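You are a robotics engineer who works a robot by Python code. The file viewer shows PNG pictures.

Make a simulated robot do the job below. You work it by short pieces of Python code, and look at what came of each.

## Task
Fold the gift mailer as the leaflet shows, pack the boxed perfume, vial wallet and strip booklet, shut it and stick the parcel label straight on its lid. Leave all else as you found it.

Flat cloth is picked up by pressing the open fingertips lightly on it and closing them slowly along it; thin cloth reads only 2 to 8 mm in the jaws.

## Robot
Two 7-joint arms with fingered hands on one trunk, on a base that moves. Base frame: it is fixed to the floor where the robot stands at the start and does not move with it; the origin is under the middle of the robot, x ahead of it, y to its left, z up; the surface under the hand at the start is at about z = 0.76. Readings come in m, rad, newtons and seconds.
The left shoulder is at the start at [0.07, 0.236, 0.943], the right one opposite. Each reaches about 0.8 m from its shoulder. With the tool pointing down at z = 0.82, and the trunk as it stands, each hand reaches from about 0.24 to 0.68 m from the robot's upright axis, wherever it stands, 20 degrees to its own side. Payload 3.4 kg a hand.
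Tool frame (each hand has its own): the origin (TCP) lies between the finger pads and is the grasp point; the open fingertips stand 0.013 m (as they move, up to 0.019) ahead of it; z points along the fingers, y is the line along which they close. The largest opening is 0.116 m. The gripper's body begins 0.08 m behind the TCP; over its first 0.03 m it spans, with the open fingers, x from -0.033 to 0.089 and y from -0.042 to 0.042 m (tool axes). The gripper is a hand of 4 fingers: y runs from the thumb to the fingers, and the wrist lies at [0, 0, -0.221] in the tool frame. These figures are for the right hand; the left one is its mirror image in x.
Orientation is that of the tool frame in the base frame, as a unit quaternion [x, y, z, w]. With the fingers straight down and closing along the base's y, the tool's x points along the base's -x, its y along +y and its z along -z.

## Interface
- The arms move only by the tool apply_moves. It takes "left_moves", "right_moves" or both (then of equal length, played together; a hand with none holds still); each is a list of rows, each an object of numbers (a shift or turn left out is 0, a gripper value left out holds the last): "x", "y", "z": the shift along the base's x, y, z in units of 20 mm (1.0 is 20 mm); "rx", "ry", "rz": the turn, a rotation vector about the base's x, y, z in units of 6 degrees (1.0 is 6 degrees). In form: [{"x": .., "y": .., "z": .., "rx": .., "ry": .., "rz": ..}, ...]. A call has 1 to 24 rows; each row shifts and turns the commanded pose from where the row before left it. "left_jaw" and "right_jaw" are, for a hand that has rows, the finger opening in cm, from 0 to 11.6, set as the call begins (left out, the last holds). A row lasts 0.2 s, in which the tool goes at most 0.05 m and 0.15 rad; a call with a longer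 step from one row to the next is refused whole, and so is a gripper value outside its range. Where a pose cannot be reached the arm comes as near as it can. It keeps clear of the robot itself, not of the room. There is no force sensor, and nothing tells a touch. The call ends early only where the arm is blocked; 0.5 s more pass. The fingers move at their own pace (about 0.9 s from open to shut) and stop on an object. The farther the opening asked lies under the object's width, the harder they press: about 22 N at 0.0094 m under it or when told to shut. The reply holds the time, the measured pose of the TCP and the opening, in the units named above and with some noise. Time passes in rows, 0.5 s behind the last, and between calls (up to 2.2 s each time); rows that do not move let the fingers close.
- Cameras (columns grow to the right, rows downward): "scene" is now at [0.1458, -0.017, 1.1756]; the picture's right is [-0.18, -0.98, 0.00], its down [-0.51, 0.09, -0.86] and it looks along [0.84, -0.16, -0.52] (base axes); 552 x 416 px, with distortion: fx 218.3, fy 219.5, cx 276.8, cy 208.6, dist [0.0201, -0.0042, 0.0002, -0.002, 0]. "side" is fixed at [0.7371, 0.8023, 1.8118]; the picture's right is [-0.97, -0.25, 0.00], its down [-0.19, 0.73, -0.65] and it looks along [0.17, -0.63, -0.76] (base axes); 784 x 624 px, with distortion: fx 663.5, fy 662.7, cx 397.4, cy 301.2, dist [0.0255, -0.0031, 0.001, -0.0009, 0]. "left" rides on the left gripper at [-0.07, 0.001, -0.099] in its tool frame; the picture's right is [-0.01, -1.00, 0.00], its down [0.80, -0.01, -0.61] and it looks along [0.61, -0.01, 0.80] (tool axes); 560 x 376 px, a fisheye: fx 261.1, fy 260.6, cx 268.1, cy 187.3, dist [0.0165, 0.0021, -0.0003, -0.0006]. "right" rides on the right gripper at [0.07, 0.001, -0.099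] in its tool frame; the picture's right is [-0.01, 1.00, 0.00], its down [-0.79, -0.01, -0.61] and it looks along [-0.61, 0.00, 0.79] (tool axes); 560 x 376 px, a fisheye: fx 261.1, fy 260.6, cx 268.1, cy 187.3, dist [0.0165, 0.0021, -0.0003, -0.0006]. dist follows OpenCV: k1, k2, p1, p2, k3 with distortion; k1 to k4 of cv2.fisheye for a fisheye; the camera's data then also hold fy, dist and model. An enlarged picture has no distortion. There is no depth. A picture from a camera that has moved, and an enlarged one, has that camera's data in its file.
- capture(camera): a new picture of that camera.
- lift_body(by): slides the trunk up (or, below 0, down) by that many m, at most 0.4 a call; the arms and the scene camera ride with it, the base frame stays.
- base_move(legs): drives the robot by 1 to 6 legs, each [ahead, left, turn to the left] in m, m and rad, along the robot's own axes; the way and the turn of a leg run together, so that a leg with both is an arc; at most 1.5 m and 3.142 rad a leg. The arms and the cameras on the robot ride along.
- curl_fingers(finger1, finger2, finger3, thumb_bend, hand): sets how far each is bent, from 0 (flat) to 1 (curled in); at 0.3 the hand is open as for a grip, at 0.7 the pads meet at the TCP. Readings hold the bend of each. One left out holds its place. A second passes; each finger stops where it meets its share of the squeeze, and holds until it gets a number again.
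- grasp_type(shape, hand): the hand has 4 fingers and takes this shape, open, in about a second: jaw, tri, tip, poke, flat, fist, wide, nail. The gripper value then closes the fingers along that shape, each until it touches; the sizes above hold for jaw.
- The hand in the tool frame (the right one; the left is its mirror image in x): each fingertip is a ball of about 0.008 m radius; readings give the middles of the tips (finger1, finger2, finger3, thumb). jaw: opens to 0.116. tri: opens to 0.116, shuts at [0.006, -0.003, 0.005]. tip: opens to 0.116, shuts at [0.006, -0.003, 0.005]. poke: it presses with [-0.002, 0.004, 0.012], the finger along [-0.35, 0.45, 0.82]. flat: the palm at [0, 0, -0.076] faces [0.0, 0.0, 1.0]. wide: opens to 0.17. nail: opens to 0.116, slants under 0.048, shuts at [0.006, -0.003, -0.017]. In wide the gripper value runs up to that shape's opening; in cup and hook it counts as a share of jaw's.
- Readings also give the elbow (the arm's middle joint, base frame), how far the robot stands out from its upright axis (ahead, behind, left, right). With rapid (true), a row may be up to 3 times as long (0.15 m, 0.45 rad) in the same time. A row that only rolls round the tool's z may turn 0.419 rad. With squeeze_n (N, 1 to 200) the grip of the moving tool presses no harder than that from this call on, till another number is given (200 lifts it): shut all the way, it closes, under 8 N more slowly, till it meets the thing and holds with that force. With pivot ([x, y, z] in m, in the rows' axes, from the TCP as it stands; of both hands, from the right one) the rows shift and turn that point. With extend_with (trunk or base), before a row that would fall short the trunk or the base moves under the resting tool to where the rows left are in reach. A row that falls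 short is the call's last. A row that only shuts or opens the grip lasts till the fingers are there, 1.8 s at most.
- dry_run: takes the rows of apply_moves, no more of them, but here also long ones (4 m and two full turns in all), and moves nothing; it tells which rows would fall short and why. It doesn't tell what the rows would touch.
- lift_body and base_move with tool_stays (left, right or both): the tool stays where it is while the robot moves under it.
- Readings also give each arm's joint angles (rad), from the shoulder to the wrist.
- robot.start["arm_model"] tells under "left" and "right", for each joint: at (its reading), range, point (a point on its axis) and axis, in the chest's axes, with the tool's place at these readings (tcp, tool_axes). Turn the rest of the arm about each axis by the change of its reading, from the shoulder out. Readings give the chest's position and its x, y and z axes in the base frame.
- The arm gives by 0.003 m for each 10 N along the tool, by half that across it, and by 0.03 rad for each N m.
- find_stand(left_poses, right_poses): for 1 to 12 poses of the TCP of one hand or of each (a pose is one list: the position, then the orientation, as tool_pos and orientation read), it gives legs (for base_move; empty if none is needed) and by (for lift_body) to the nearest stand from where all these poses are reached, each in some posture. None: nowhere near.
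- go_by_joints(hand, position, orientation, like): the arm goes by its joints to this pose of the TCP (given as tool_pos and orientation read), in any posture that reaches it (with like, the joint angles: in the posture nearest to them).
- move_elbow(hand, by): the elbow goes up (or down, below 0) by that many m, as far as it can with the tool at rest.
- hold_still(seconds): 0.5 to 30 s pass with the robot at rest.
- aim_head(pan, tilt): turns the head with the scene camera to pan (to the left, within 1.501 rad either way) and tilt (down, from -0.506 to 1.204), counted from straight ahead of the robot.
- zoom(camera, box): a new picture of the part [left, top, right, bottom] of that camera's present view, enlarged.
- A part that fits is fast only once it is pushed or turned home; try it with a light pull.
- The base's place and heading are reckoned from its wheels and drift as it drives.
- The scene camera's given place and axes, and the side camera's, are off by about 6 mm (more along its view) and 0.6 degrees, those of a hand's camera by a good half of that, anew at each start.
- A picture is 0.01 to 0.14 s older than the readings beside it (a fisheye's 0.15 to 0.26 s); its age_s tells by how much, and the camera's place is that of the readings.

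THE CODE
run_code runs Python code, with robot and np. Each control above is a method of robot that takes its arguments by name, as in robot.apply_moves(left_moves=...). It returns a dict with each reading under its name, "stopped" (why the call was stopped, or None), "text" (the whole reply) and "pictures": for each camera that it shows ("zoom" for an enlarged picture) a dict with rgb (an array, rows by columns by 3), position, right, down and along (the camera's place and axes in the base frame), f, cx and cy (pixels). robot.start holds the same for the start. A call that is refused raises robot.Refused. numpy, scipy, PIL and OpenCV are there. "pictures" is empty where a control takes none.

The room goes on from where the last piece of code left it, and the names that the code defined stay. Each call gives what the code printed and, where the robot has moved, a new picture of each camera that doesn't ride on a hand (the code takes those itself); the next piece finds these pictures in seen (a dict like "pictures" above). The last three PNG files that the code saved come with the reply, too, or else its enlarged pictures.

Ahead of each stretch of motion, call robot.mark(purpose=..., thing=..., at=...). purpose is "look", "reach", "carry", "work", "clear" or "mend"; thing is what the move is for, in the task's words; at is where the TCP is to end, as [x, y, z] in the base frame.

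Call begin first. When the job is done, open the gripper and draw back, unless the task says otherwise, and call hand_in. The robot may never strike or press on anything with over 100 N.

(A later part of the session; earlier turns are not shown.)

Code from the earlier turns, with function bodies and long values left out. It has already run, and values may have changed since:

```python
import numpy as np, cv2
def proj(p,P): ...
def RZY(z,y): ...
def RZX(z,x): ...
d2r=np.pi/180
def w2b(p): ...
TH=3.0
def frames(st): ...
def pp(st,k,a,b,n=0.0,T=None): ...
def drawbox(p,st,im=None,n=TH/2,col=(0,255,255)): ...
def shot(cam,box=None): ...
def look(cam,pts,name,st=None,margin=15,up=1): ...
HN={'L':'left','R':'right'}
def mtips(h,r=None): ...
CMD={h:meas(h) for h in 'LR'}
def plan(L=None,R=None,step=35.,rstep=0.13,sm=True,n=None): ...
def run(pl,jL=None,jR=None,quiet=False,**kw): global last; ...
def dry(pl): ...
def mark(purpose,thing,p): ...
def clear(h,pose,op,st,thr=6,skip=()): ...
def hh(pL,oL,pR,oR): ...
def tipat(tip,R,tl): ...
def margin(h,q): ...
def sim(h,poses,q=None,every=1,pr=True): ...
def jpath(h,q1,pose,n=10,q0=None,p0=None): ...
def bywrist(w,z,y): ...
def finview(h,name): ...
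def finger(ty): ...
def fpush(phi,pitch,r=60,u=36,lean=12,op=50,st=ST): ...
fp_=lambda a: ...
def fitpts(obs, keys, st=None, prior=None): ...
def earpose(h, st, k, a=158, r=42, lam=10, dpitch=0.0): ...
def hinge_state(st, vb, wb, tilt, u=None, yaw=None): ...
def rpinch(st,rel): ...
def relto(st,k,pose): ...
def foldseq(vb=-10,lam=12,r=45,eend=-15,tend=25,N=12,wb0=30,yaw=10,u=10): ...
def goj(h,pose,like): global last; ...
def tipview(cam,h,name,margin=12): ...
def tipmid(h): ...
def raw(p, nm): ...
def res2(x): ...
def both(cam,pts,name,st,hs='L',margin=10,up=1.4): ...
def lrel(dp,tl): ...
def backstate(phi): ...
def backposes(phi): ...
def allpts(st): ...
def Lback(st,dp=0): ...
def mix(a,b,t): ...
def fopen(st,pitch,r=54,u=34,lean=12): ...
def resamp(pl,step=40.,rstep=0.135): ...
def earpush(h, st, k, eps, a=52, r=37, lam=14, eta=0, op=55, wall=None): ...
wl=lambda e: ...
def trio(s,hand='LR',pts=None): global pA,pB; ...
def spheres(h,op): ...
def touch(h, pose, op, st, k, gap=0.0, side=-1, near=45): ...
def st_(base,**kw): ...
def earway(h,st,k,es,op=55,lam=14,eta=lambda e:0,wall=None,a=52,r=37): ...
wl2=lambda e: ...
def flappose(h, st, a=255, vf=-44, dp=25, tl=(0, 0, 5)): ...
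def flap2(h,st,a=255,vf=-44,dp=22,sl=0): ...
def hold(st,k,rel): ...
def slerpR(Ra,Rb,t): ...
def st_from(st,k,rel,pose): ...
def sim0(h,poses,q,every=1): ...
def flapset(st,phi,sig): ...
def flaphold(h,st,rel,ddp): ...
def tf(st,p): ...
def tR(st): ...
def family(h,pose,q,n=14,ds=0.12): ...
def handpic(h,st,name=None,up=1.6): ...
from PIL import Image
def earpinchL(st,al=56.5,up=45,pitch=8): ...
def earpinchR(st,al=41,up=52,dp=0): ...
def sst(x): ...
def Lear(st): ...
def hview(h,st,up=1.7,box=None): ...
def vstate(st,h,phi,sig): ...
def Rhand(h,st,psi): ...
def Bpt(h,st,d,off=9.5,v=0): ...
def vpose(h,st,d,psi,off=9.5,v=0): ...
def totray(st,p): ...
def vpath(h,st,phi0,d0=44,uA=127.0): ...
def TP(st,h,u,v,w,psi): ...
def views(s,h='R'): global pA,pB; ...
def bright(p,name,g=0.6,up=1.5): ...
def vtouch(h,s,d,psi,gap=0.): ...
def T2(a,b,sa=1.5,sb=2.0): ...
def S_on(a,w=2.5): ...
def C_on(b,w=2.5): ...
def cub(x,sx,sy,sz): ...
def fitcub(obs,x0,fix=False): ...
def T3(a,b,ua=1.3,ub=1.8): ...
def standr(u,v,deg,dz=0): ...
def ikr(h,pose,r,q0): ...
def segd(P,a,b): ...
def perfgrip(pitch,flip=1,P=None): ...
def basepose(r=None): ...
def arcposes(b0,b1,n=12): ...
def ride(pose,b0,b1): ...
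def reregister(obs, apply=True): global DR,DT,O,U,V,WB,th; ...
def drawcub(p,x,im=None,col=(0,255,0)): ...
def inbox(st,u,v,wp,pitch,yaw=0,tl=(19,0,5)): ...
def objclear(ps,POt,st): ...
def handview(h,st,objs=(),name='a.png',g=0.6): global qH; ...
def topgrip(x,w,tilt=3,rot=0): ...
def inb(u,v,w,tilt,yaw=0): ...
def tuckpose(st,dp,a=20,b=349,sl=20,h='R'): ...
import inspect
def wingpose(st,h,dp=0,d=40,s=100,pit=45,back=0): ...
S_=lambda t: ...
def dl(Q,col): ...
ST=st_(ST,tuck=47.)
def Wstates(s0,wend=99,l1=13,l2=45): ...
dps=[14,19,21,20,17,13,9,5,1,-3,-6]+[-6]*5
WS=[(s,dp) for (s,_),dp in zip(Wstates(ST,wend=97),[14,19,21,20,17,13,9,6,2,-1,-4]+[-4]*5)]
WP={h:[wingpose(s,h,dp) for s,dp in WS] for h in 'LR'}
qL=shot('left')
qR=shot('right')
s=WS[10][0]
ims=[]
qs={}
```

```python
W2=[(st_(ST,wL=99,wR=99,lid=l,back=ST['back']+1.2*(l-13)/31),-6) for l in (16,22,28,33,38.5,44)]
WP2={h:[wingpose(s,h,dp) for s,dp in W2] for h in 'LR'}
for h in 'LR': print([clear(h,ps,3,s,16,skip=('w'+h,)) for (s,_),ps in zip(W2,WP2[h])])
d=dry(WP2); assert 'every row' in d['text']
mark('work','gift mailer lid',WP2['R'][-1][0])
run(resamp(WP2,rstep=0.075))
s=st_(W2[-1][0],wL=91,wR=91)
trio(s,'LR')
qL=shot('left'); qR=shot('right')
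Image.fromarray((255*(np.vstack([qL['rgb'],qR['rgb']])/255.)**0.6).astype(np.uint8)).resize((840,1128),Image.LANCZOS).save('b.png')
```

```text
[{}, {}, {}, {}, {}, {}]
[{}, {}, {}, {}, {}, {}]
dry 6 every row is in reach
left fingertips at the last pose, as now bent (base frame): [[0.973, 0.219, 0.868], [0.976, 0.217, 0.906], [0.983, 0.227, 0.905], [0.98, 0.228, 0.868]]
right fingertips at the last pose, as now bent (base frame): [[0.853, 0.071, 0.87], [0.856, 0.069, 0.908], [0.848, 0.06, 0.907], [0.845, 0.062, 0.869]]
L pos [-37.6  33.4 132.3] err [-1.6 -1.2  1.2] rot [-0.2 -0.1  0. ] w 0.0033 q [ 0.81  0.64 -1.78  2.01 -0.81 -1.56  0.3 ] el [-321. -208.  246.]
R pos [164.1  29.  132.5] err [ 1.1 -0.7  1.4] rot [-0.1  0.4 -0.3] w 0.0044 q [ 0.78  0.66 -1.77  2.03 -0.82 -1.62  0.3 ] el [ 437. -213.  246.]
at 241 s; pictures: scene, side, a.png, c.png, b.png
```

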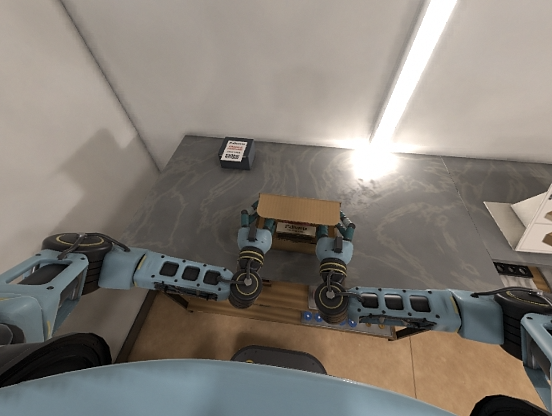

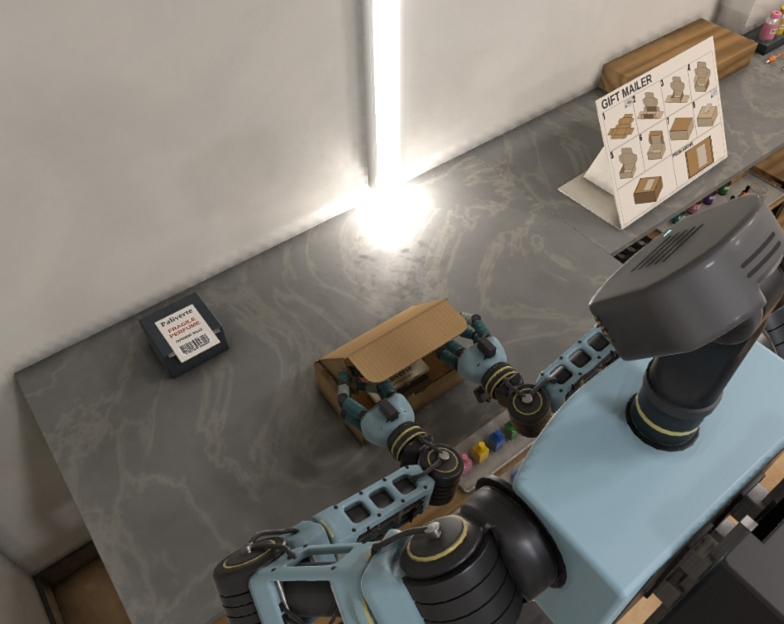

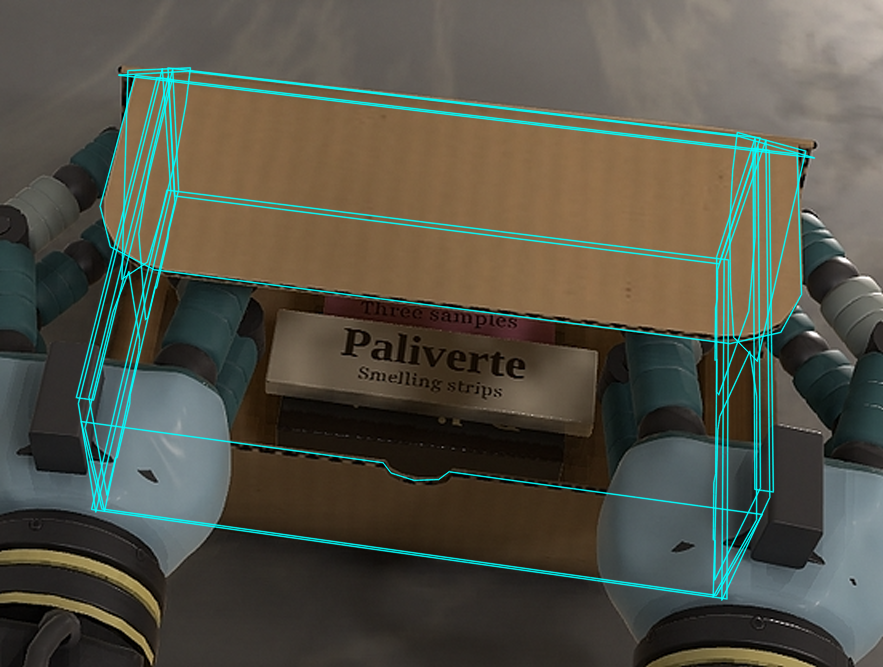

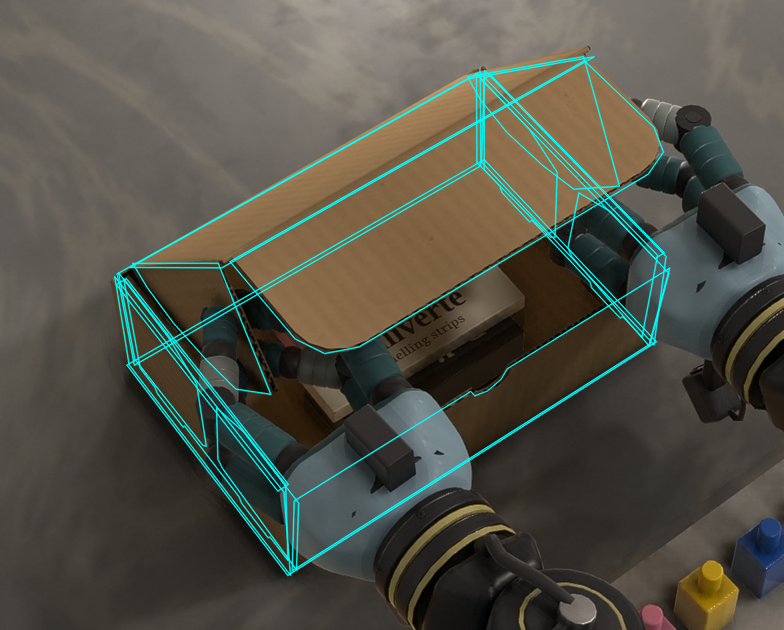

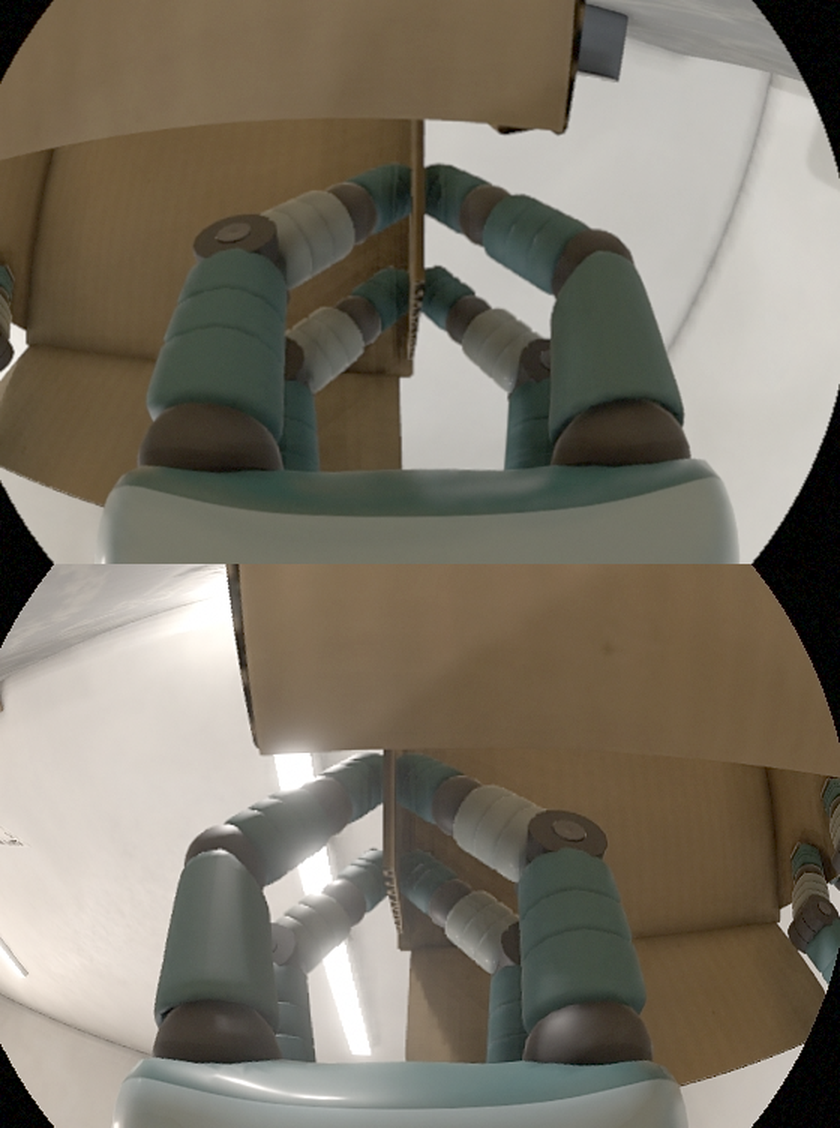

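```python
W3=[(st_(W2[-1][0],wL=w,wR=w,lid=l),dp) for l,w,dp in ((46.3,97,-5),(48.3,94,-3))]
WP3={h:[wingpose(s,h,dp) for s,dp in W3] for h in 'LR'}
for h in 'LR': print([clear(h,ps,28,st_(s,wL=89,wR=89),16,skip=('w'+h,)) for (s,_),ps in zip(W3,WP3[h])])
d=dry(WP3); assert 'every row' in d['text']
run(WP3)
mark('clear','gift mailer lid wings',WP3['R'][-1][0])
run({h:[CMD[h]] for h in 'LR'},jL=2.8,jR=2.8)
s=st_(W3[-1][0],wL=88,wR=88)
trio(s,'LR')
qL=shot('left'); qR=shot('right')
Image.fromarray((255*(np.vstack([drawbox(qL,s),drawbox(qR,s)])/255.)**0.6).astype(np.uint8)).resize((840,1128),Image.LANCZOS).save('b.png')
```

```text
[{'spL': (15.2, 'tip')}, {'front': (12.9, 'fing'), 'outL': (13.6, 'tip'), 'spL': (12.6, 'tip'), 'inL': (15.9, 'tip')}]
[{'spR': (15.2, 'tip')}, {'front': (12.9, 'fing'), 'outR': (13.6, 'tip'), 'spR': (12.6, 'tip'), 'inR': (15.9, 'tip')}]
dry 2 every row is in reach
left fingertips at the last pose, as now bent (base frame): [[0.973, 0.222, 0.86], [0.973, 0.223, 0.898], [0.981, 0.233, 0.898], [0.981, 0.232, 0.86]]
right fingertips at the last pose, as now bent (base frame): [[0.848, 0.069, 0.862], [0.85, 0.07, 0.9], [0.841, 0.06, 0.899], [0.841, 0.06, 0.861]]
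L pos [-39.7  28.2 124.5] err [ 0.  -2.8  1.4] rot [-0.1 -0.2 -0.2] w 0.0033 q [ 0.79  0.64 -1.83  1.95 -0.93 -1.55  0.36] el [-323. -212.  245.]
R pos [166.7  24.6 124.8] err [ 0.2 -1.4  1.7] rot [-0.1  0.2 -0.3] w 0.0044 q [ 0.77  0.66 -1.82  1.97 -0.93 -1.61  0.35] el [ 436. -214.  242.]
L pos [-38.6  30.5 123.7] err [ 1.2 -0.5  0.6] rot [-0.2  0.1 -0.2] w 0.0279 q [ 0.79  0.64 -1.83  1.95 -0.93 -1.55  0.35] el [-323. -211.  242.]
R pos [166.4  24.7 125.6] err [-0.1 -1.3  2.5] rot [-0.2  0.   0. ] w 0.0285 q [ 0.77  0.66 -1.82  1.98 -0.93 -1.61  0.34] el [ 439. -217.  244.]
at 244 s; pictures: scene, side, a.png, c.png, b.png
```

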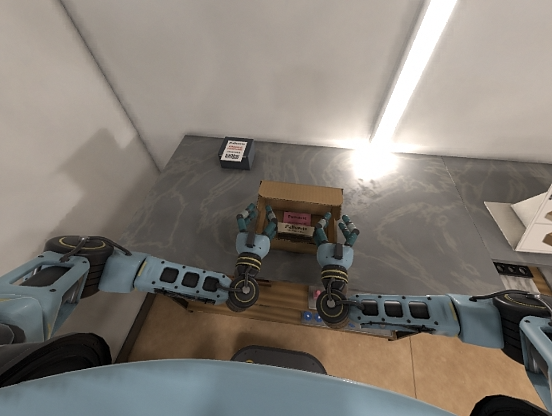

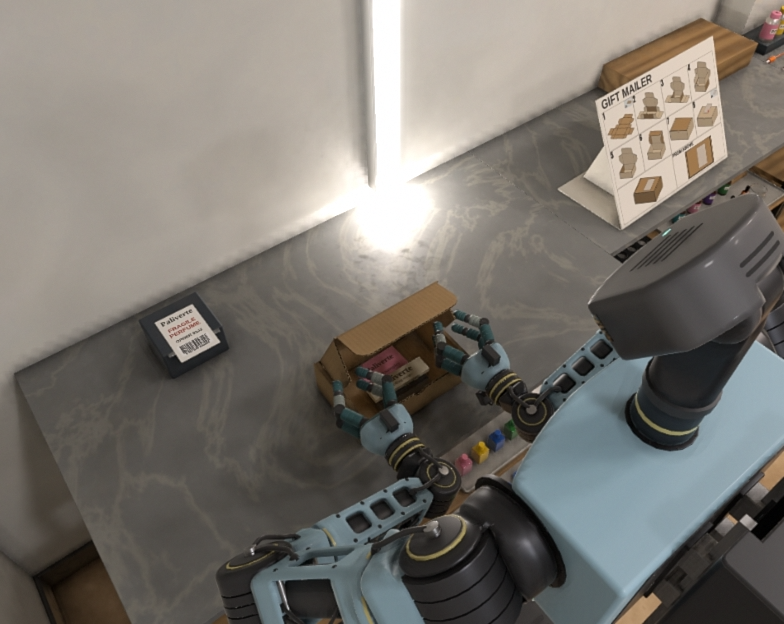

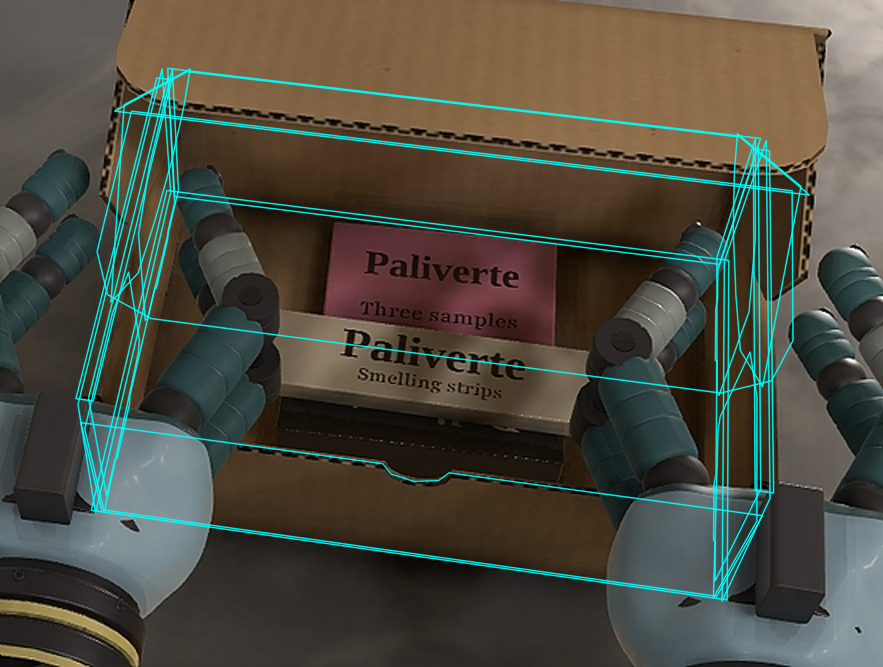

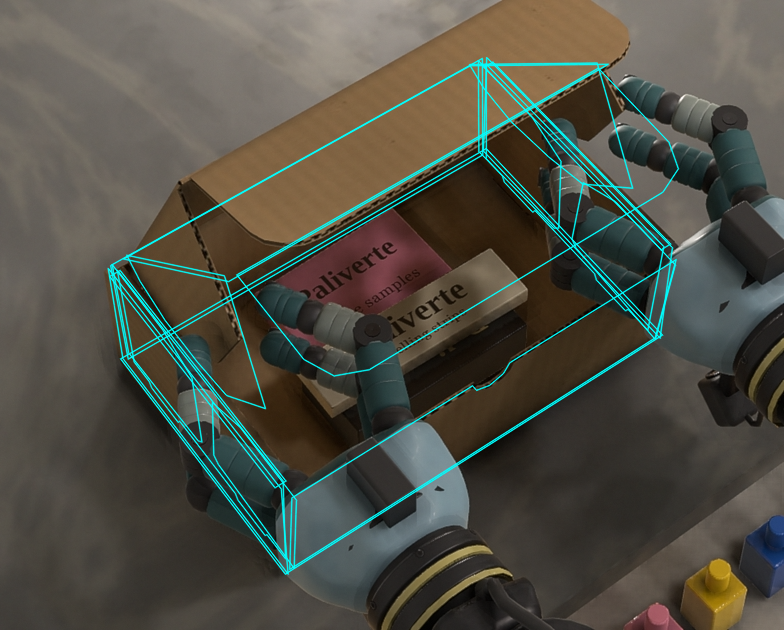

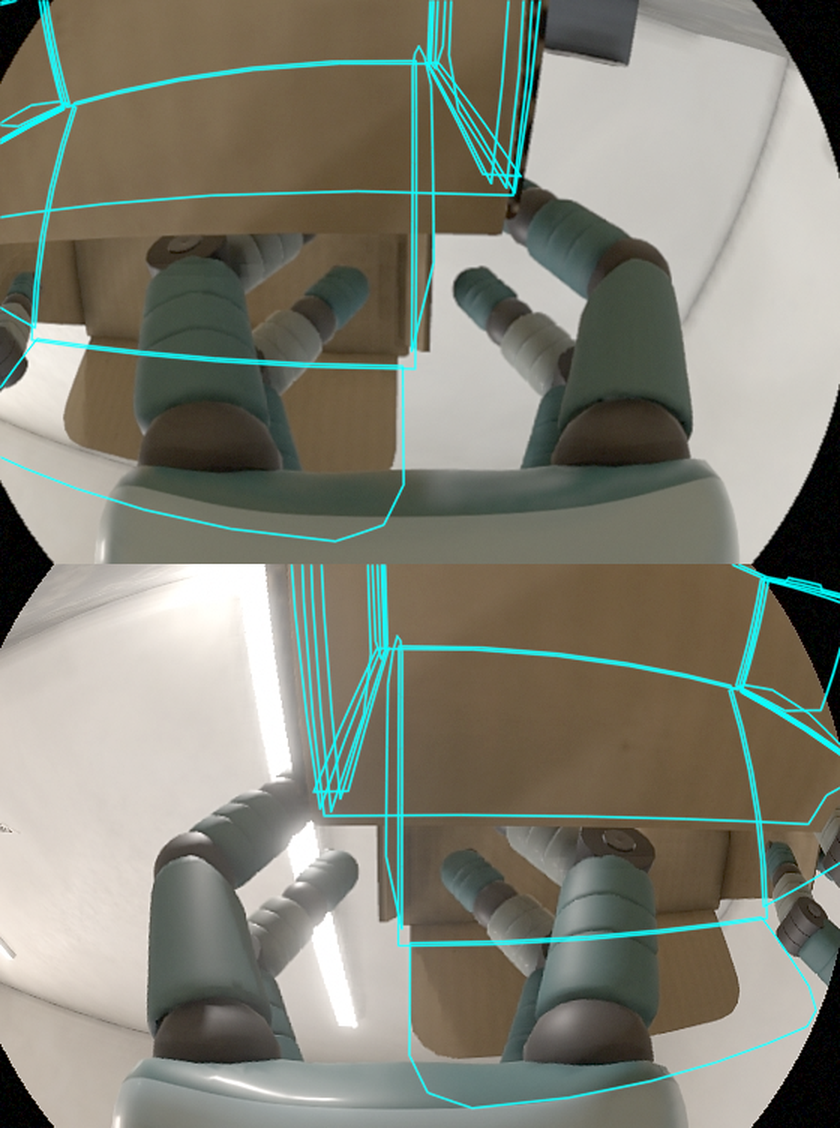

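```python
s=st_(ST,lid=25,wL=85,wR=85,tuck=47)
q1=look('side',[pp(s,'lid',-106,300),pp(s,'base',-117,75),pp(s,'wL',-175,219),pp(s,'wL',-175,269),pp(s,'tuck',-60,372)],'a.png',None,margin=6,up=1.3)
q2=look('scene',allpts(s),'b.png',None,margin=4,up=2.0)
q3=look('side',allpts(s),'c.png',None,margin=4,up=1.4)
```

```text
at 244 s; pictures: a.png, b.png, c.png
```

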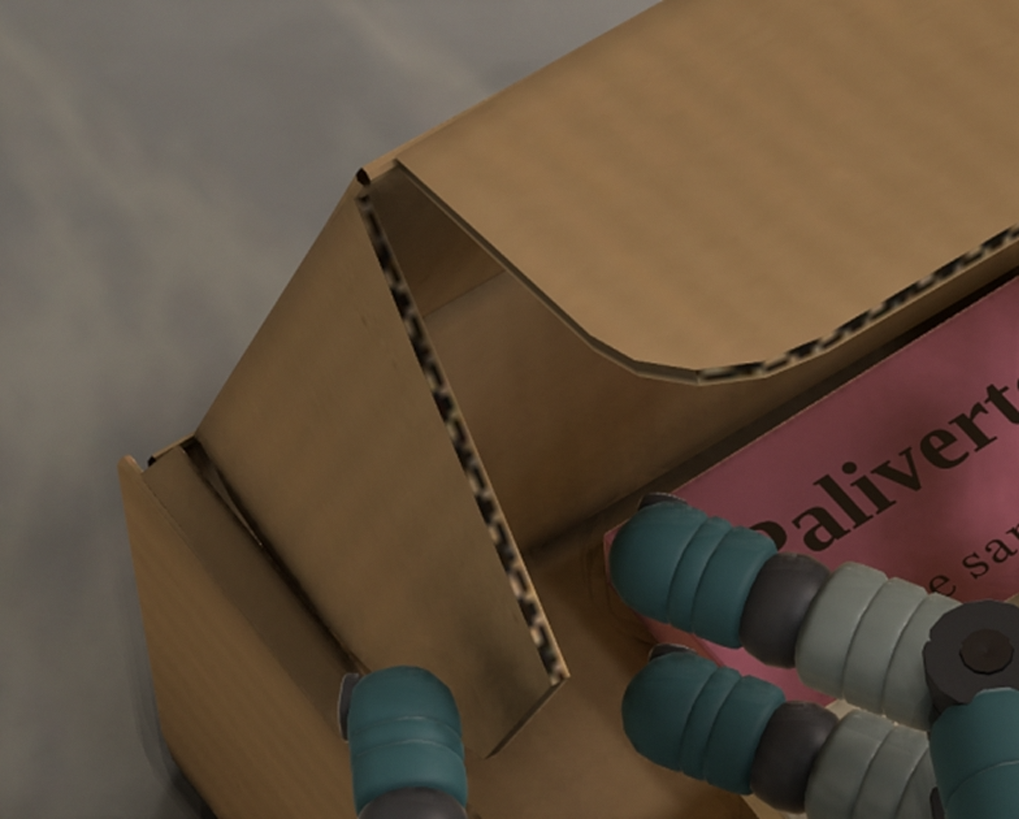

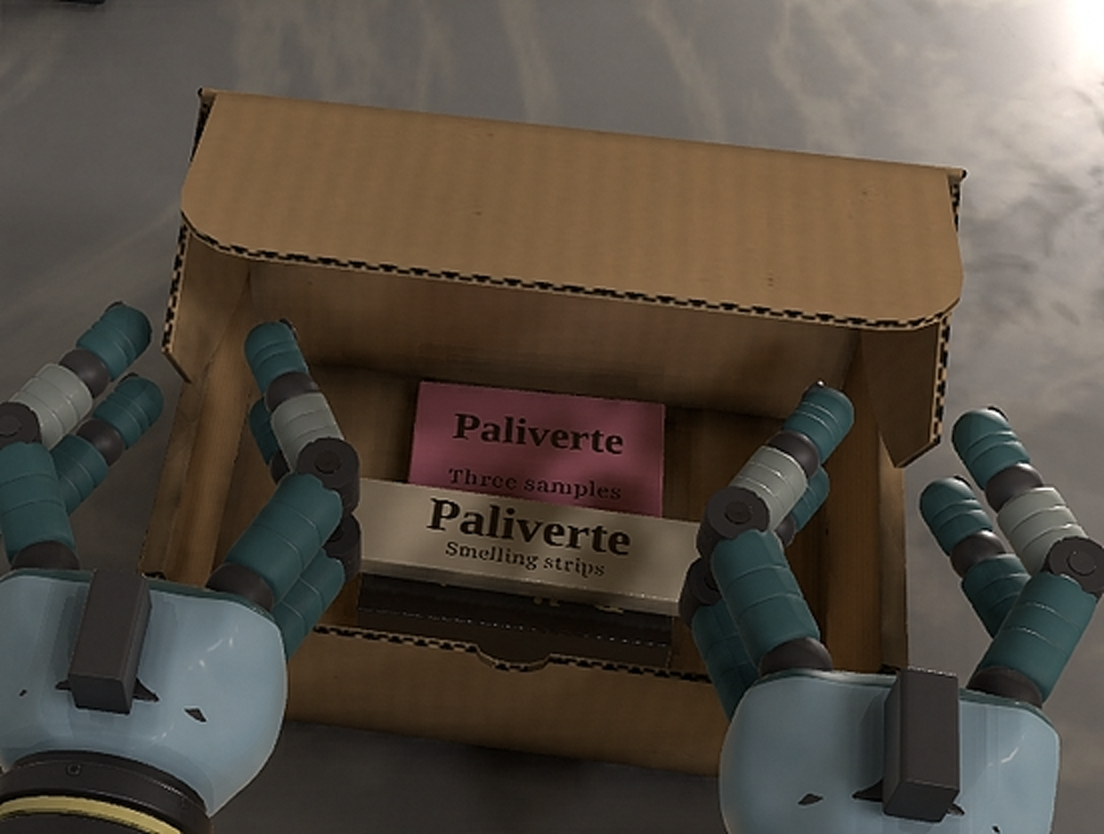

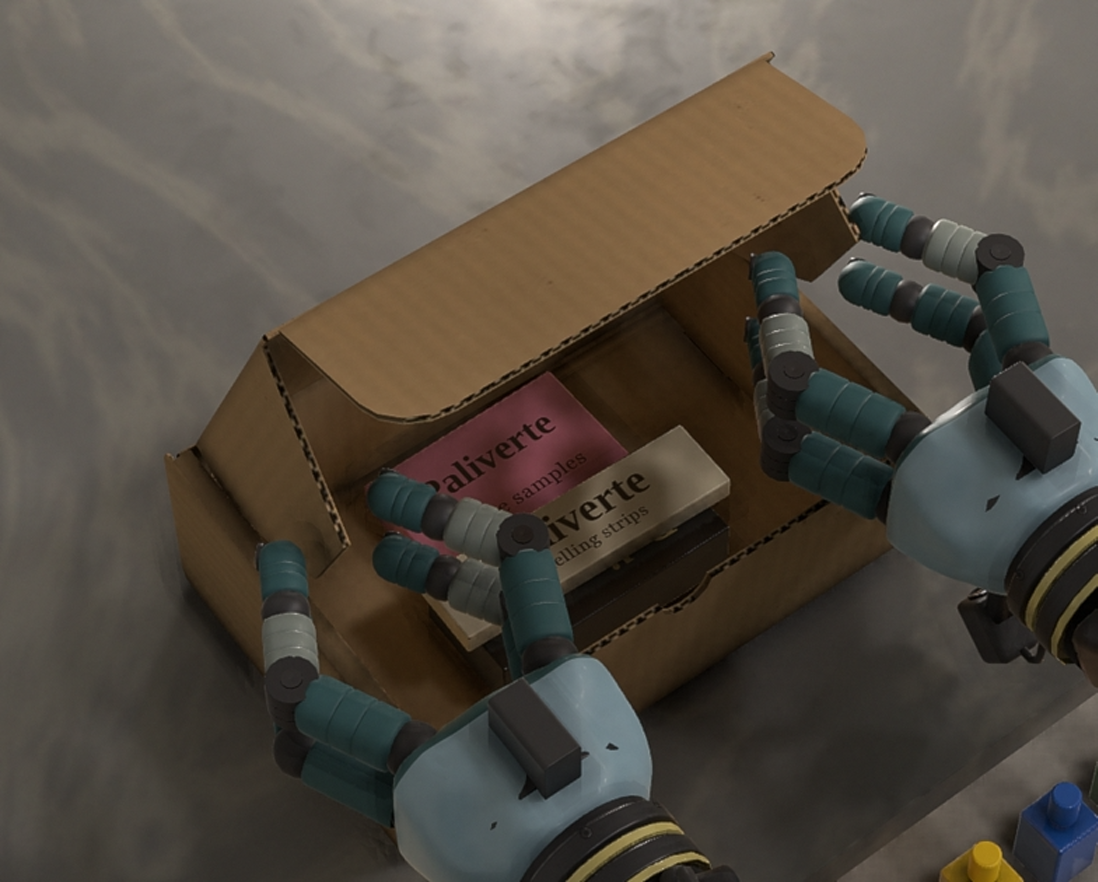

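```python
n=TH/2
obs=[(q3,(267,339),'lid',-106,300,0),(q3,(772,54),'lid',106,300,0),(q3,(346,546),'wL',-175,269,0),(q3,(315,578),'wL',-175,219,0),(q3,(857,237),'wR',175,269,0),(q3,(805,283),'wR',175,219,0),
(q3,(400,420),'tuck',-81,372,0),(q3,(178,457),'back',-113.5,154,0),
(q2,(201,92),'lid',-106,300,0),(q2,(965,173),'lid',106,300,0),(q2,(167,347),'wL',-175,269,0),(q2,(190,381),'wL',-175,219,0),(q2,(936,443),'wR',175,269,0),(q2,(900,465),'wR',175,219,0),
(q2,(219,248),'tuck',-81,372,0),(q2,(893,326),'tuck',81,372,0),(q2,(512,668),'front',0,-141.5,0),(q3,(688,606),'front',0,-141.5,0)]
s1=fitpts(obs,['u','v','yaw','front','back','lid','wL','wR','tuck'],s,prior=np.array([.3,.5,1,.5,.5,.01,.01,.01,.01]))
Image.fromarray(drawbox(q2,s1)).save('b.png'); Image.fromarray(drawbox(q3,s1)).save('c.png'); Image.fromarray(drawbox(q1,s1)).save('a.png')
```

```text
{'u': 62.8, 'v': 53.1, 'yaw': -1.2, 'front': 86.2, 'back': 89.3, 'lid': 27.0, 'wL': 88.1, 'wR': 86.1, 'tuck': 49.7} res [-2.8  0.2 -0.2  0.8 -0.7 -0.6  0.1 -1.4  0.4  1.6  2.7 -0.9 13.2 -2.5 -2.  -1.  -2.  -1.4 -1.1 -0.3 -0.4 -0.1  0.1 -1.1 -0.9 -0.8 -0.9 -0.3  3.5 -0.4 -2.3
 -0.8 -2.4  0.5 -3.2  2.2]
at 244 s; pictures: b.png, c.png, a.png
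```

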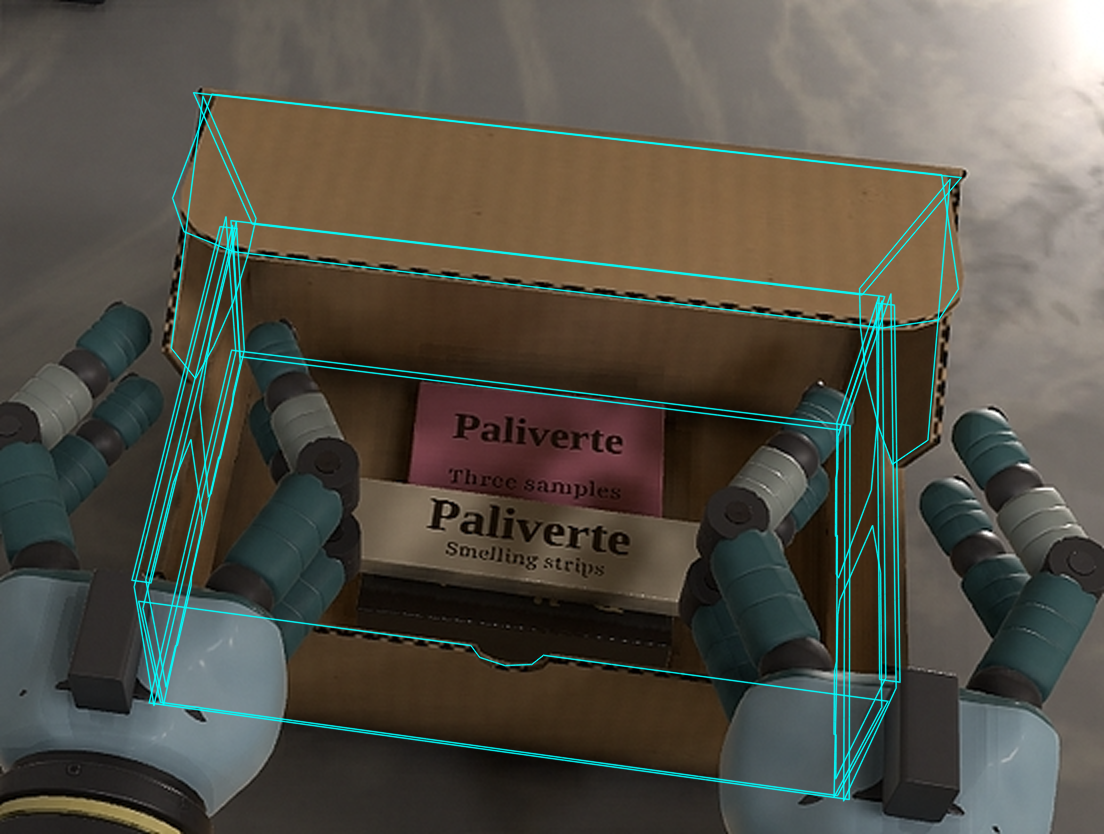

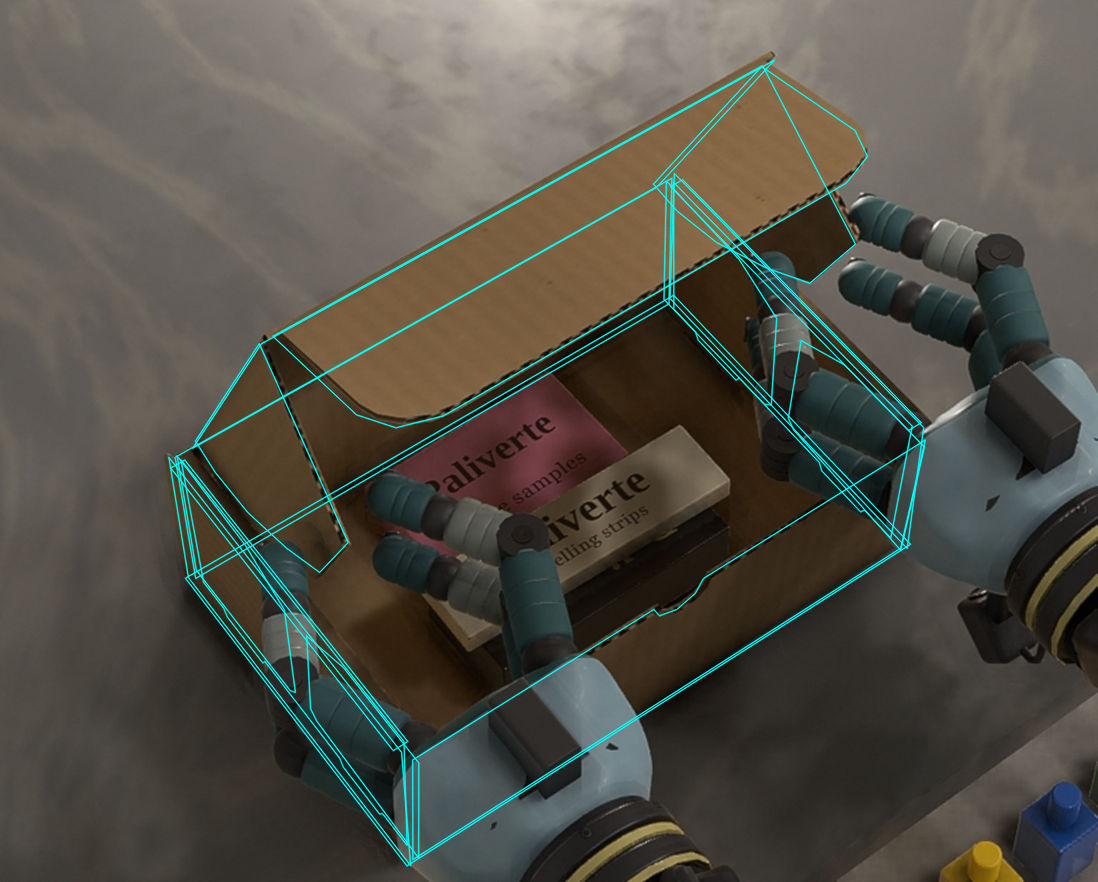

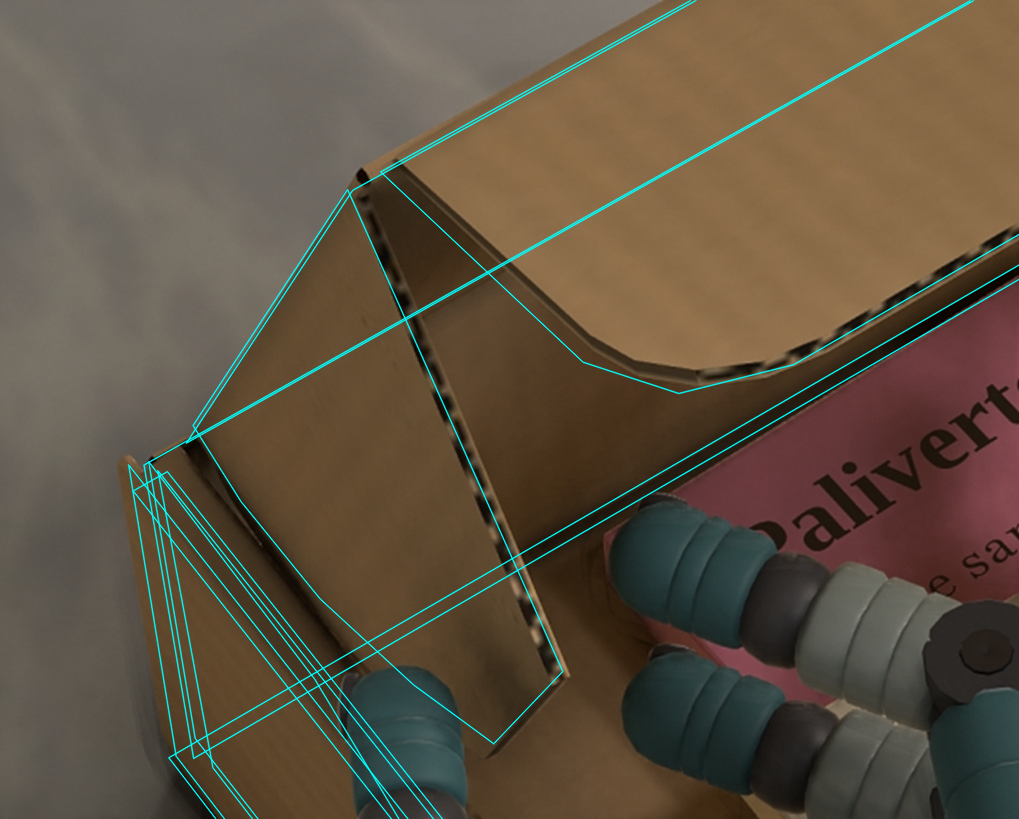

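```python
ST=st_(s1,u=63.6,v=54.0,yaw=-1.3,front=84.8,back=88.,lid=28.,tuck=48.)
def Se(e,t,s0=None):
    s0=s0 or ST; return st_(s0,lid=180-s0['back']-e,tuck=t,wL=88,wR=88)
OPV=48.
def Rpit(phi,st): return tR(st)@RZY([0,np.cos(phi*d2r),-np.sin(phi*d2r)],[0,-np.sin(phi*d2r),-np.cos(phi*d2r)])
def poseA(st,rho,phi,a=-20,gap=0): return tipat(pp(st,'tuck',a,300+rho,-9.5-gap),Rpit(phi,st),(0,OPV/2+7,5))
def poseB(st,sig,phi,a=-20,gap=0): return tipat(pp(st,'lid',a,300-sig,-9.5-gap),Rpit(phi,st),(0,-OPV/2-7,5))
ET=[(64,48,54,63),(55,60,51.5,63),(46,73,49,62),(38,87,46,61),(32,100,43.5,60),(27,104,42.5,57.5),(21,104,42,52.5)]
SP=[poseA(Se(e,t),rho,phi) for e,t,rho,phi in ET]
for (e,t,rho,phi),ps in zip(ET,SP):
    s=Se(e,t); B=ps[0]+ps[1]@[0,-OPV/2-7,5]; Rl,tl=frames(s)['lid']
    print(e,t,ps[0].round(0),'B on lid',((B-tl)@Rl).round(1),'tip',totray(s,pp(s,'tuck',0,372,-1.5)).round(1),clear('R',ps,OPV,s,9))
print('front top inner',totray(ST,pp(ST,'front',50,-152.5,1.5)).round(1))
def backstop(st,u0=-35,w0=38,z=(0.45,0.28,-0.85),op=28,gap=0.5):
    z=np.array(z)/np.linalg.norm(z); x=np.array([-z[2],0,z[0]]); R=tR(st)@RZX(z,x)
    lo,hi=80,200
    for _ in range(14):
        m=(lo+hi)/2; ps=(tf(st,[u0,m,w0]),R); c=clear('L',ps,op,st,60,skip=('table',)); d=min([v[0] for k,v in c.items() if k!='table']+[99])
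        if d<gap: lo=m
        else: hi=m
    return (tf(st,[u0,hi,w0]),R)
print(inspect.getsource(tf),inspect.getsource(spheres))
for z in [(0.45,0.28,-0.85),(0.35,0.22,-0.9),(0.5,0.15,-0.85)]:
  for w0 in (30,45):
    b=backstop(ST,z=z,w0=w0); wr=b[0]-221*b[1][:,2]
    print(z,w0,b[0].round(0),clear('L',b,28,ST,12),np.linalg.norm(wr-[-175,-373,419]).round(0))
```

```text
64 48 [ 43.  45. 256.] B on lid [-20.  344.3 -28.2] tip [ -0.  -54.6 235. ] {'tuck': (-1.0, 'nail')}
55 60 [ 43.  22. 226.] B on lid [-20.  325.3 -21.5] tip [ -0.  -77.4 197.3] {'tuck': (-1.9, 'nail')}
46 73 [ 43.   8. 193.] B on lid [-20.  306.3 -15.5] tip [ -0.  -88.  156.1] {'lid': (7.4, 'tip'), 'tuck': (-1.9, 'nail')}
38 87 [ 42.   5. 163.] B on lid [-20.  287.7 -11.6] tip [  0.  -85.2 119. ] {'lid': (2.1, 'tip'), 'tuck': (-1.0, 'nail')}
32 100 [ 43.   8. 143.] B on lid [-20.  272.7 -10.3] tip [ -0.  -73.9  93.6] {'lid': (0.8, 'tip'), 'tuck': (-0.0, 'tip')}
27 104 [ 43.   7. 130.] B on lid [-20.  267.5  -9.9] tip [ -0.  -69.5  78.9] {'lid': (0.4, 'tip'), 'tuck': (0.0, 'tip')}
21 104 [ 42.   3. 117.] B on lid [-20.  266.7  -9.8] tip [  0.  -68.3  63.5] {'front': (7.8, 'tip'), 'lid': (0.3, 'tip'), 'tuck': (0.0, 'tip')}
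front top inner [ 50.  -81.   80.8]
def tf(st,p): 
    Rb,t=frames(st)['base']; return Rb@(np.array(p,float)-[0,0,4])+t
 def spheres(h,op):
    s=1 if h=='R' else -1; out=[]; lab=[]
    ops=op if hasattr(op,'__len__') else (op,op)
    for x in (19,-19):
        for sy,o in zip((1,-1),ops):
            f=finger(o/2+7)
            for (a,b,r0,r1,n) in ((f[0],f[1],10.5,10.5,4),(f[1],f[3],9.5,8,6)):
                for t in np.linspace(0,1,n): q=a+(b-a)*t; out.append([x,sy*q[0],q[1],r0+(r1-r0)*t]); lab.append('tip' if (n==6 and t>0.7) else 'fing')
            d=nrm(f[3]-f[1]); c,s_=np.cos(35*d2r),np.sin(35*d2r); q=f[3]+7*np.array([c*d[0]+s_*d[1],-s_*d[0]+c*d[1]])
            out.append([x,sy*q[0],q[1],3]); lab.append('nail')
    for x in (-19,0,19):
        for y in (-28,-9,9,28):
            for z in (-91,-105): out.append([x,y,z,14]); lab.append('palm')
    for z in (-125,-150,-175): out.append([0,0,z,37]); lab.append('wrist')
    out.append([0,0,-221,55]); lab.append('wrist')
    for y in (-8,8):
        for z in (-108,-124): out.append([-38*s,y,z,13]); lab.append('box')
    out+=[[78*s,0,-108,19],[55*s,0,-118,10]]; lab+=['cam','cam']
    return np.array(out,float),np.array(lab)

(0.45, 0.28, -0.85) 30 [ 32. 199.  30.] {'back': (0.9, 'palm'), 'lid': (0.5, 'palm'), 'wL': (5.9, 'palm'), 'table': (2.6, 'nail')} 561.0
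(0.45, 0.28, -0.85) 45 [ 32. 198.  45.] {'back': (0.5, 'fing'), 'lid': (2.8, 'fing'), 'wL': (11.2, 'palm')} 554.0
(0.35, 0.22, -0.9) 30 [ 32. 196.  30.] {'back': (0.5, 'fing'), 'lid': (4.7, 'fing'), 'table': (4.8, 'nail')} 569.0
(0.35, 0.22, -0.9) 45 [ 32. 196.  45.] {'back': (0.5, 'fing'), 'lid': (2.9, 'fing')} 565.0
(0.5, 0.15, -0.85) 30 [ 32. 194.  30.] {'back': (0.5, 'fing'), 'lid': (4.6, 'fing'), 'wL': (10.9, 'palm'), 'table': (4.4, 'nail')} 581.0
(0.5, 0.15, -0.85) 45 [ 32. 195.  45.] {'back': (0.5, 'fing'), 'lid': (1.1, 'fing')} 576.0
at 244 s; pictures: none, as the robot has not moved
```

```python
ET=[(63.5,48,57,64),(54,49,56.5,63),(45,54,55,61),(39,65,52.5,58),(36,78,49.5,56),(34,90,46.5,55),(31.5,100,44,54.5),(27,104,42.8,54.5),(21.5,104,42,52.5)]
SP=[poseA(Se(e,t),rho,phi,gap=1.0 if 50<t<95 else 0) for e,t,rho,phi in ET]
for (e,t,rho,phi),ps in zip(ET,SP):
    s=Se(e,t); B=ps[0]+ps[1]@[0,-OPV/2-7,5]; Rl,tl=frames(s)['lid']
    print(e,t,ps[0].round(0),'B on lid',((B-tl)@Rl).round(1),'tip',totray(s,pp(s,'tuck',0,372,-1.5)).round(1),clear('R',ps,OPV,s,9))
BS=backstop(ST,z=(0.45,0.28,-0.85),w0=47,gap=1.5)
RA=poseA(Se(63.5,48),58,64,gap=6); RA2=poseA(Se(63.5,48),72,62,gap=32)
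wl=[(CMD['L'][0]+[-6,-45,12],slerpR(CMD['L'][1],BS[1],0.06)),(np.array([-150,10,145.]),slerpR(CMD['L'][1],BS[1],0.5)),(np.array([-125,190,85.]),slerpR(CMD['L'][1],BS[1],0.95)),(BS[0]+[-25,26,6],BS[1]),BS]
wr=[(CMD['R'][0]+[0,-52,18],slerpR(CMD['R'][1],RA[1],0.1)),(np.array([125,-62,235.]),slerpR(CMD['R'][1],RA[1],0.7)),RA2,RA]
pl=plan(L=wl,R=wr,step=32,rstep=0.125)
for h,op in (('L',28),('R',48)):
    print(h,len(pl[h]),[(i,c) for i,c in enumerate([clear(h,ps,op,ST,14) for ps in pl[h]]) if c]); Q=sim(h,pl[h],every=4)
Q=sim('R',SP,q=Q[-1],every=4)
print([hh(a,28,b,48)[0] for a,b in zip(pl['L'],pl['R'])],[hh(BS,28,b,48)[0] for b in SP])
d=dry(pl)
```

```text
63.5 48 [ 43.  41. 256.] B on lid [-20.  344.7 -26. ] tip [ -0.  -55.9 233.8] {'tuck': (-1.1, 'nail')}
54 49 [ 43.  17. 233.] B on lid [-20.  334.5 -24.8] tip [  0.  -79.2 208.3] {'tuck': (-1.6, 'nail')}
45 54 [ 42.  -2. 207.] B on lid [-20.  323.7 -21.3] tip [ -0.  -96.3 175.9] {'tuck': (-0.9, 'nail')}
39 65 [ 42.  -9. 181.] B on lid [-20.  311.5 -15.5] tip [  -0.  -100.6  144.1] {'tuck': (-1.0, 'nail')}
36 78 [ 42.  -6. 164.] B on lid [-20.  299.4 -12. ] tip [  0.  -94.4 121.2] {'lid': (2.5, 'tip'), 'tuck': (-0.6, 'nail')}
34 90 [ 42.  -1. 153.] B on lid [-20.  288.3 -11.4] tip [  0.  -84.3 105.2] {'lid': (1.9, 'tip'), 'tuck': (0.1, 'nail')}
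31.5 100 [ 42.   6. 143.] B on lid [-20.  277.5 -12.1] tip [ -0.  -74.   92.3] {'lid': (2.6, 'tip'), 'tuck': (-0.0, 'tip')}
27 104 [ 43.   6. 131.] B on lid [-20.  270.2 -11.2] tip [ -0.  -69.5  78.9] {'lid': (1.7, 'tip'), 'tuck': (0.0, 'tip')}
21.5 104 [ 42.   4. 118.] B on lid [-20.  267.1 -10.1] tip [ -0.  -68.5  64.8] {'lid': (0.6, 'tip'), 'tuck': (-0.0, 'tip')}
L 18 [(14, {'back': (13.0, 'fing'), 'lid': (13.7, 'fing')}), (17, {'back': (1.5, 'fing'), 'lid': (3.7, 'fing'), 'wL': (12.9, 'palm')})]
0 [ 0.75  0.73 -1.83  2.08 -0.97 -1.52  0.27] m 0.43 el [-343. -228.  248.] 
4 [ 0.91  1.31 -1.79  2.34 -0.81 -0.81  0.08] m 0.17 el [-436. -302.  350.] 
8 [ 1.51  1.27 -2.06  2.05  0.44 -0.2  -1.07] m 0.47 el [-434. -272.  395.] 
12 [ 1.78  0.51 -2.51  1.26 -0.23  0.4  -0.08] m 0.06 el [-299. -128.  443.] 
16 [ 1.48  0.1  -2.28  0.66 -0.51  0.66  0.15] m 0.28 el [-188. -103.  371.] 
17 [ 1.5   0.11 -2.28  0.79 -0.61  0.58  0.27] m 0.29 el [-189. -102.  378.] 
R 18 [(8, {'tuck': (11.9, 'nail')}), (9, {'tuck': (11.7, 'nail')}), (10, {'tuck': (13.1, 'nail')}), (11, {'tuck': (12.3, 'nail')}), (12, {'tuck': (11.0, 'nail')}), (17, {'tuck': (3.6, 'nail')})]
0 [ 0.73  0.73 -1.81  2.1  -0.95 -1.59  0.22] m 0.41 el [ 454. -227.  244.] 
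4 [ 0.72  0.91 -1.69  2.46 -0.68 -1.44 -0.33] m 0.05 el [ 491. -248.  269.] 
5 [ 0.78  0.91 -1.69  2.51 -0.56 -1.46 -0.45] m 0.00 el [ 491. -239.  277.] FAIL 0.004
6 [ 0.9   0.86 -1.74  2.51 -0.43 -1.52 -0.51] m 0.00 el [ 481. -216.  287.] FAIL 0.016
7 [ 1.1   0.78 -1.82  2.51 -0.22 -1.6  -0.54] m 0.00 el [ 464. -183.  310.] FAIL 0.026
8 [ 1.37  0.69 -1.9   2.51  0.1  -1.63 -0.51] m 0.00 el [ 444. -148.  360.] FAIL 0.031
9 [ 1.69  0.62 -1.98  2.51  0.44 -1.53 -0.46] m 0.00 el [ 428. -132.  431.] FAIL 0.030
10 [ 1.93  0.58 -2.05  2.51  0.68 -1.38 -0.48] m 0.00 el [ 420. -139.  489.] FAIL 0.023
11 [ 2.07  0.58 -2.07  2.51  0.83 -1.27 -0.57] m 0.00 el [ 419. -151.  520.] FAIL 0.011
12 [ 2.09  0.59 -2.01  2.49  0.95 -1.25 -0.73] m 0.02 el [ 422. -155.  525.] 
16 [ 2.06  0.29 -1.83  1.88  1.48 -1.32 -1.49] m 0.63 el [ 345. -129.  534.] 
17 [ 1.99  0.25 -1.84  1.79  1.48 -1.32 -1.56] m 0.65 el [ 333. -120.  519.] 
0 [ 1.97  0.25 -1.84  1.79  1.46 -1.32 -1.55] m 0.66 el [ 334. -118.  514.] 
4 [ 1.83  0.18 -1.99  2.02  1.06 -1.33 -1.14] m 0.49 el [ 316. -104.  474.] 
8 [ 1.67  0.16 -2.04  1.96  0.84 -1.36 -1.1 ] m 0.53 el [311. -97. 429.] 
[97.9, 114.5, 132.7, 152.1, 171.4, 188.4, 201.9, 212.4, 221.7, 232.2, 244.2, 253.8, 256.2, 236.0, 194.9, 149.3, 103.4, 58.0] [56.7, 68.4, 82.4, 90.6, 90.6, 88.0, 85.4, 88.0, 91.5]
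dry 18 right hand would fall short: row 6, 7, 8, 9, 10, 11, 12, 13 (row 6: joint 4 at its end (1 is at the shoulder); short by 0.004 m and 0.035 rad; another posture of the arm reaches the last pose; with extend_with the robot looks for a place from which the rows are in reach)
left fingertips at the last pose, as now bent (base frame): [[1.055, 0.091, 0.785], [1.033, 0.065, 0.802], [1.071, 0.042, 0.814], [1.091, 0.069, 0.795]]
right fingertips at the last pose, as now bent (base frame): [[0.906, 0.153, 1.006], [0.929, 0.183, 1.006], [0.96, 0.158, 1.025], [0.936, 0.128, 1.024]]
at 244 s; pictures: scene, side
```

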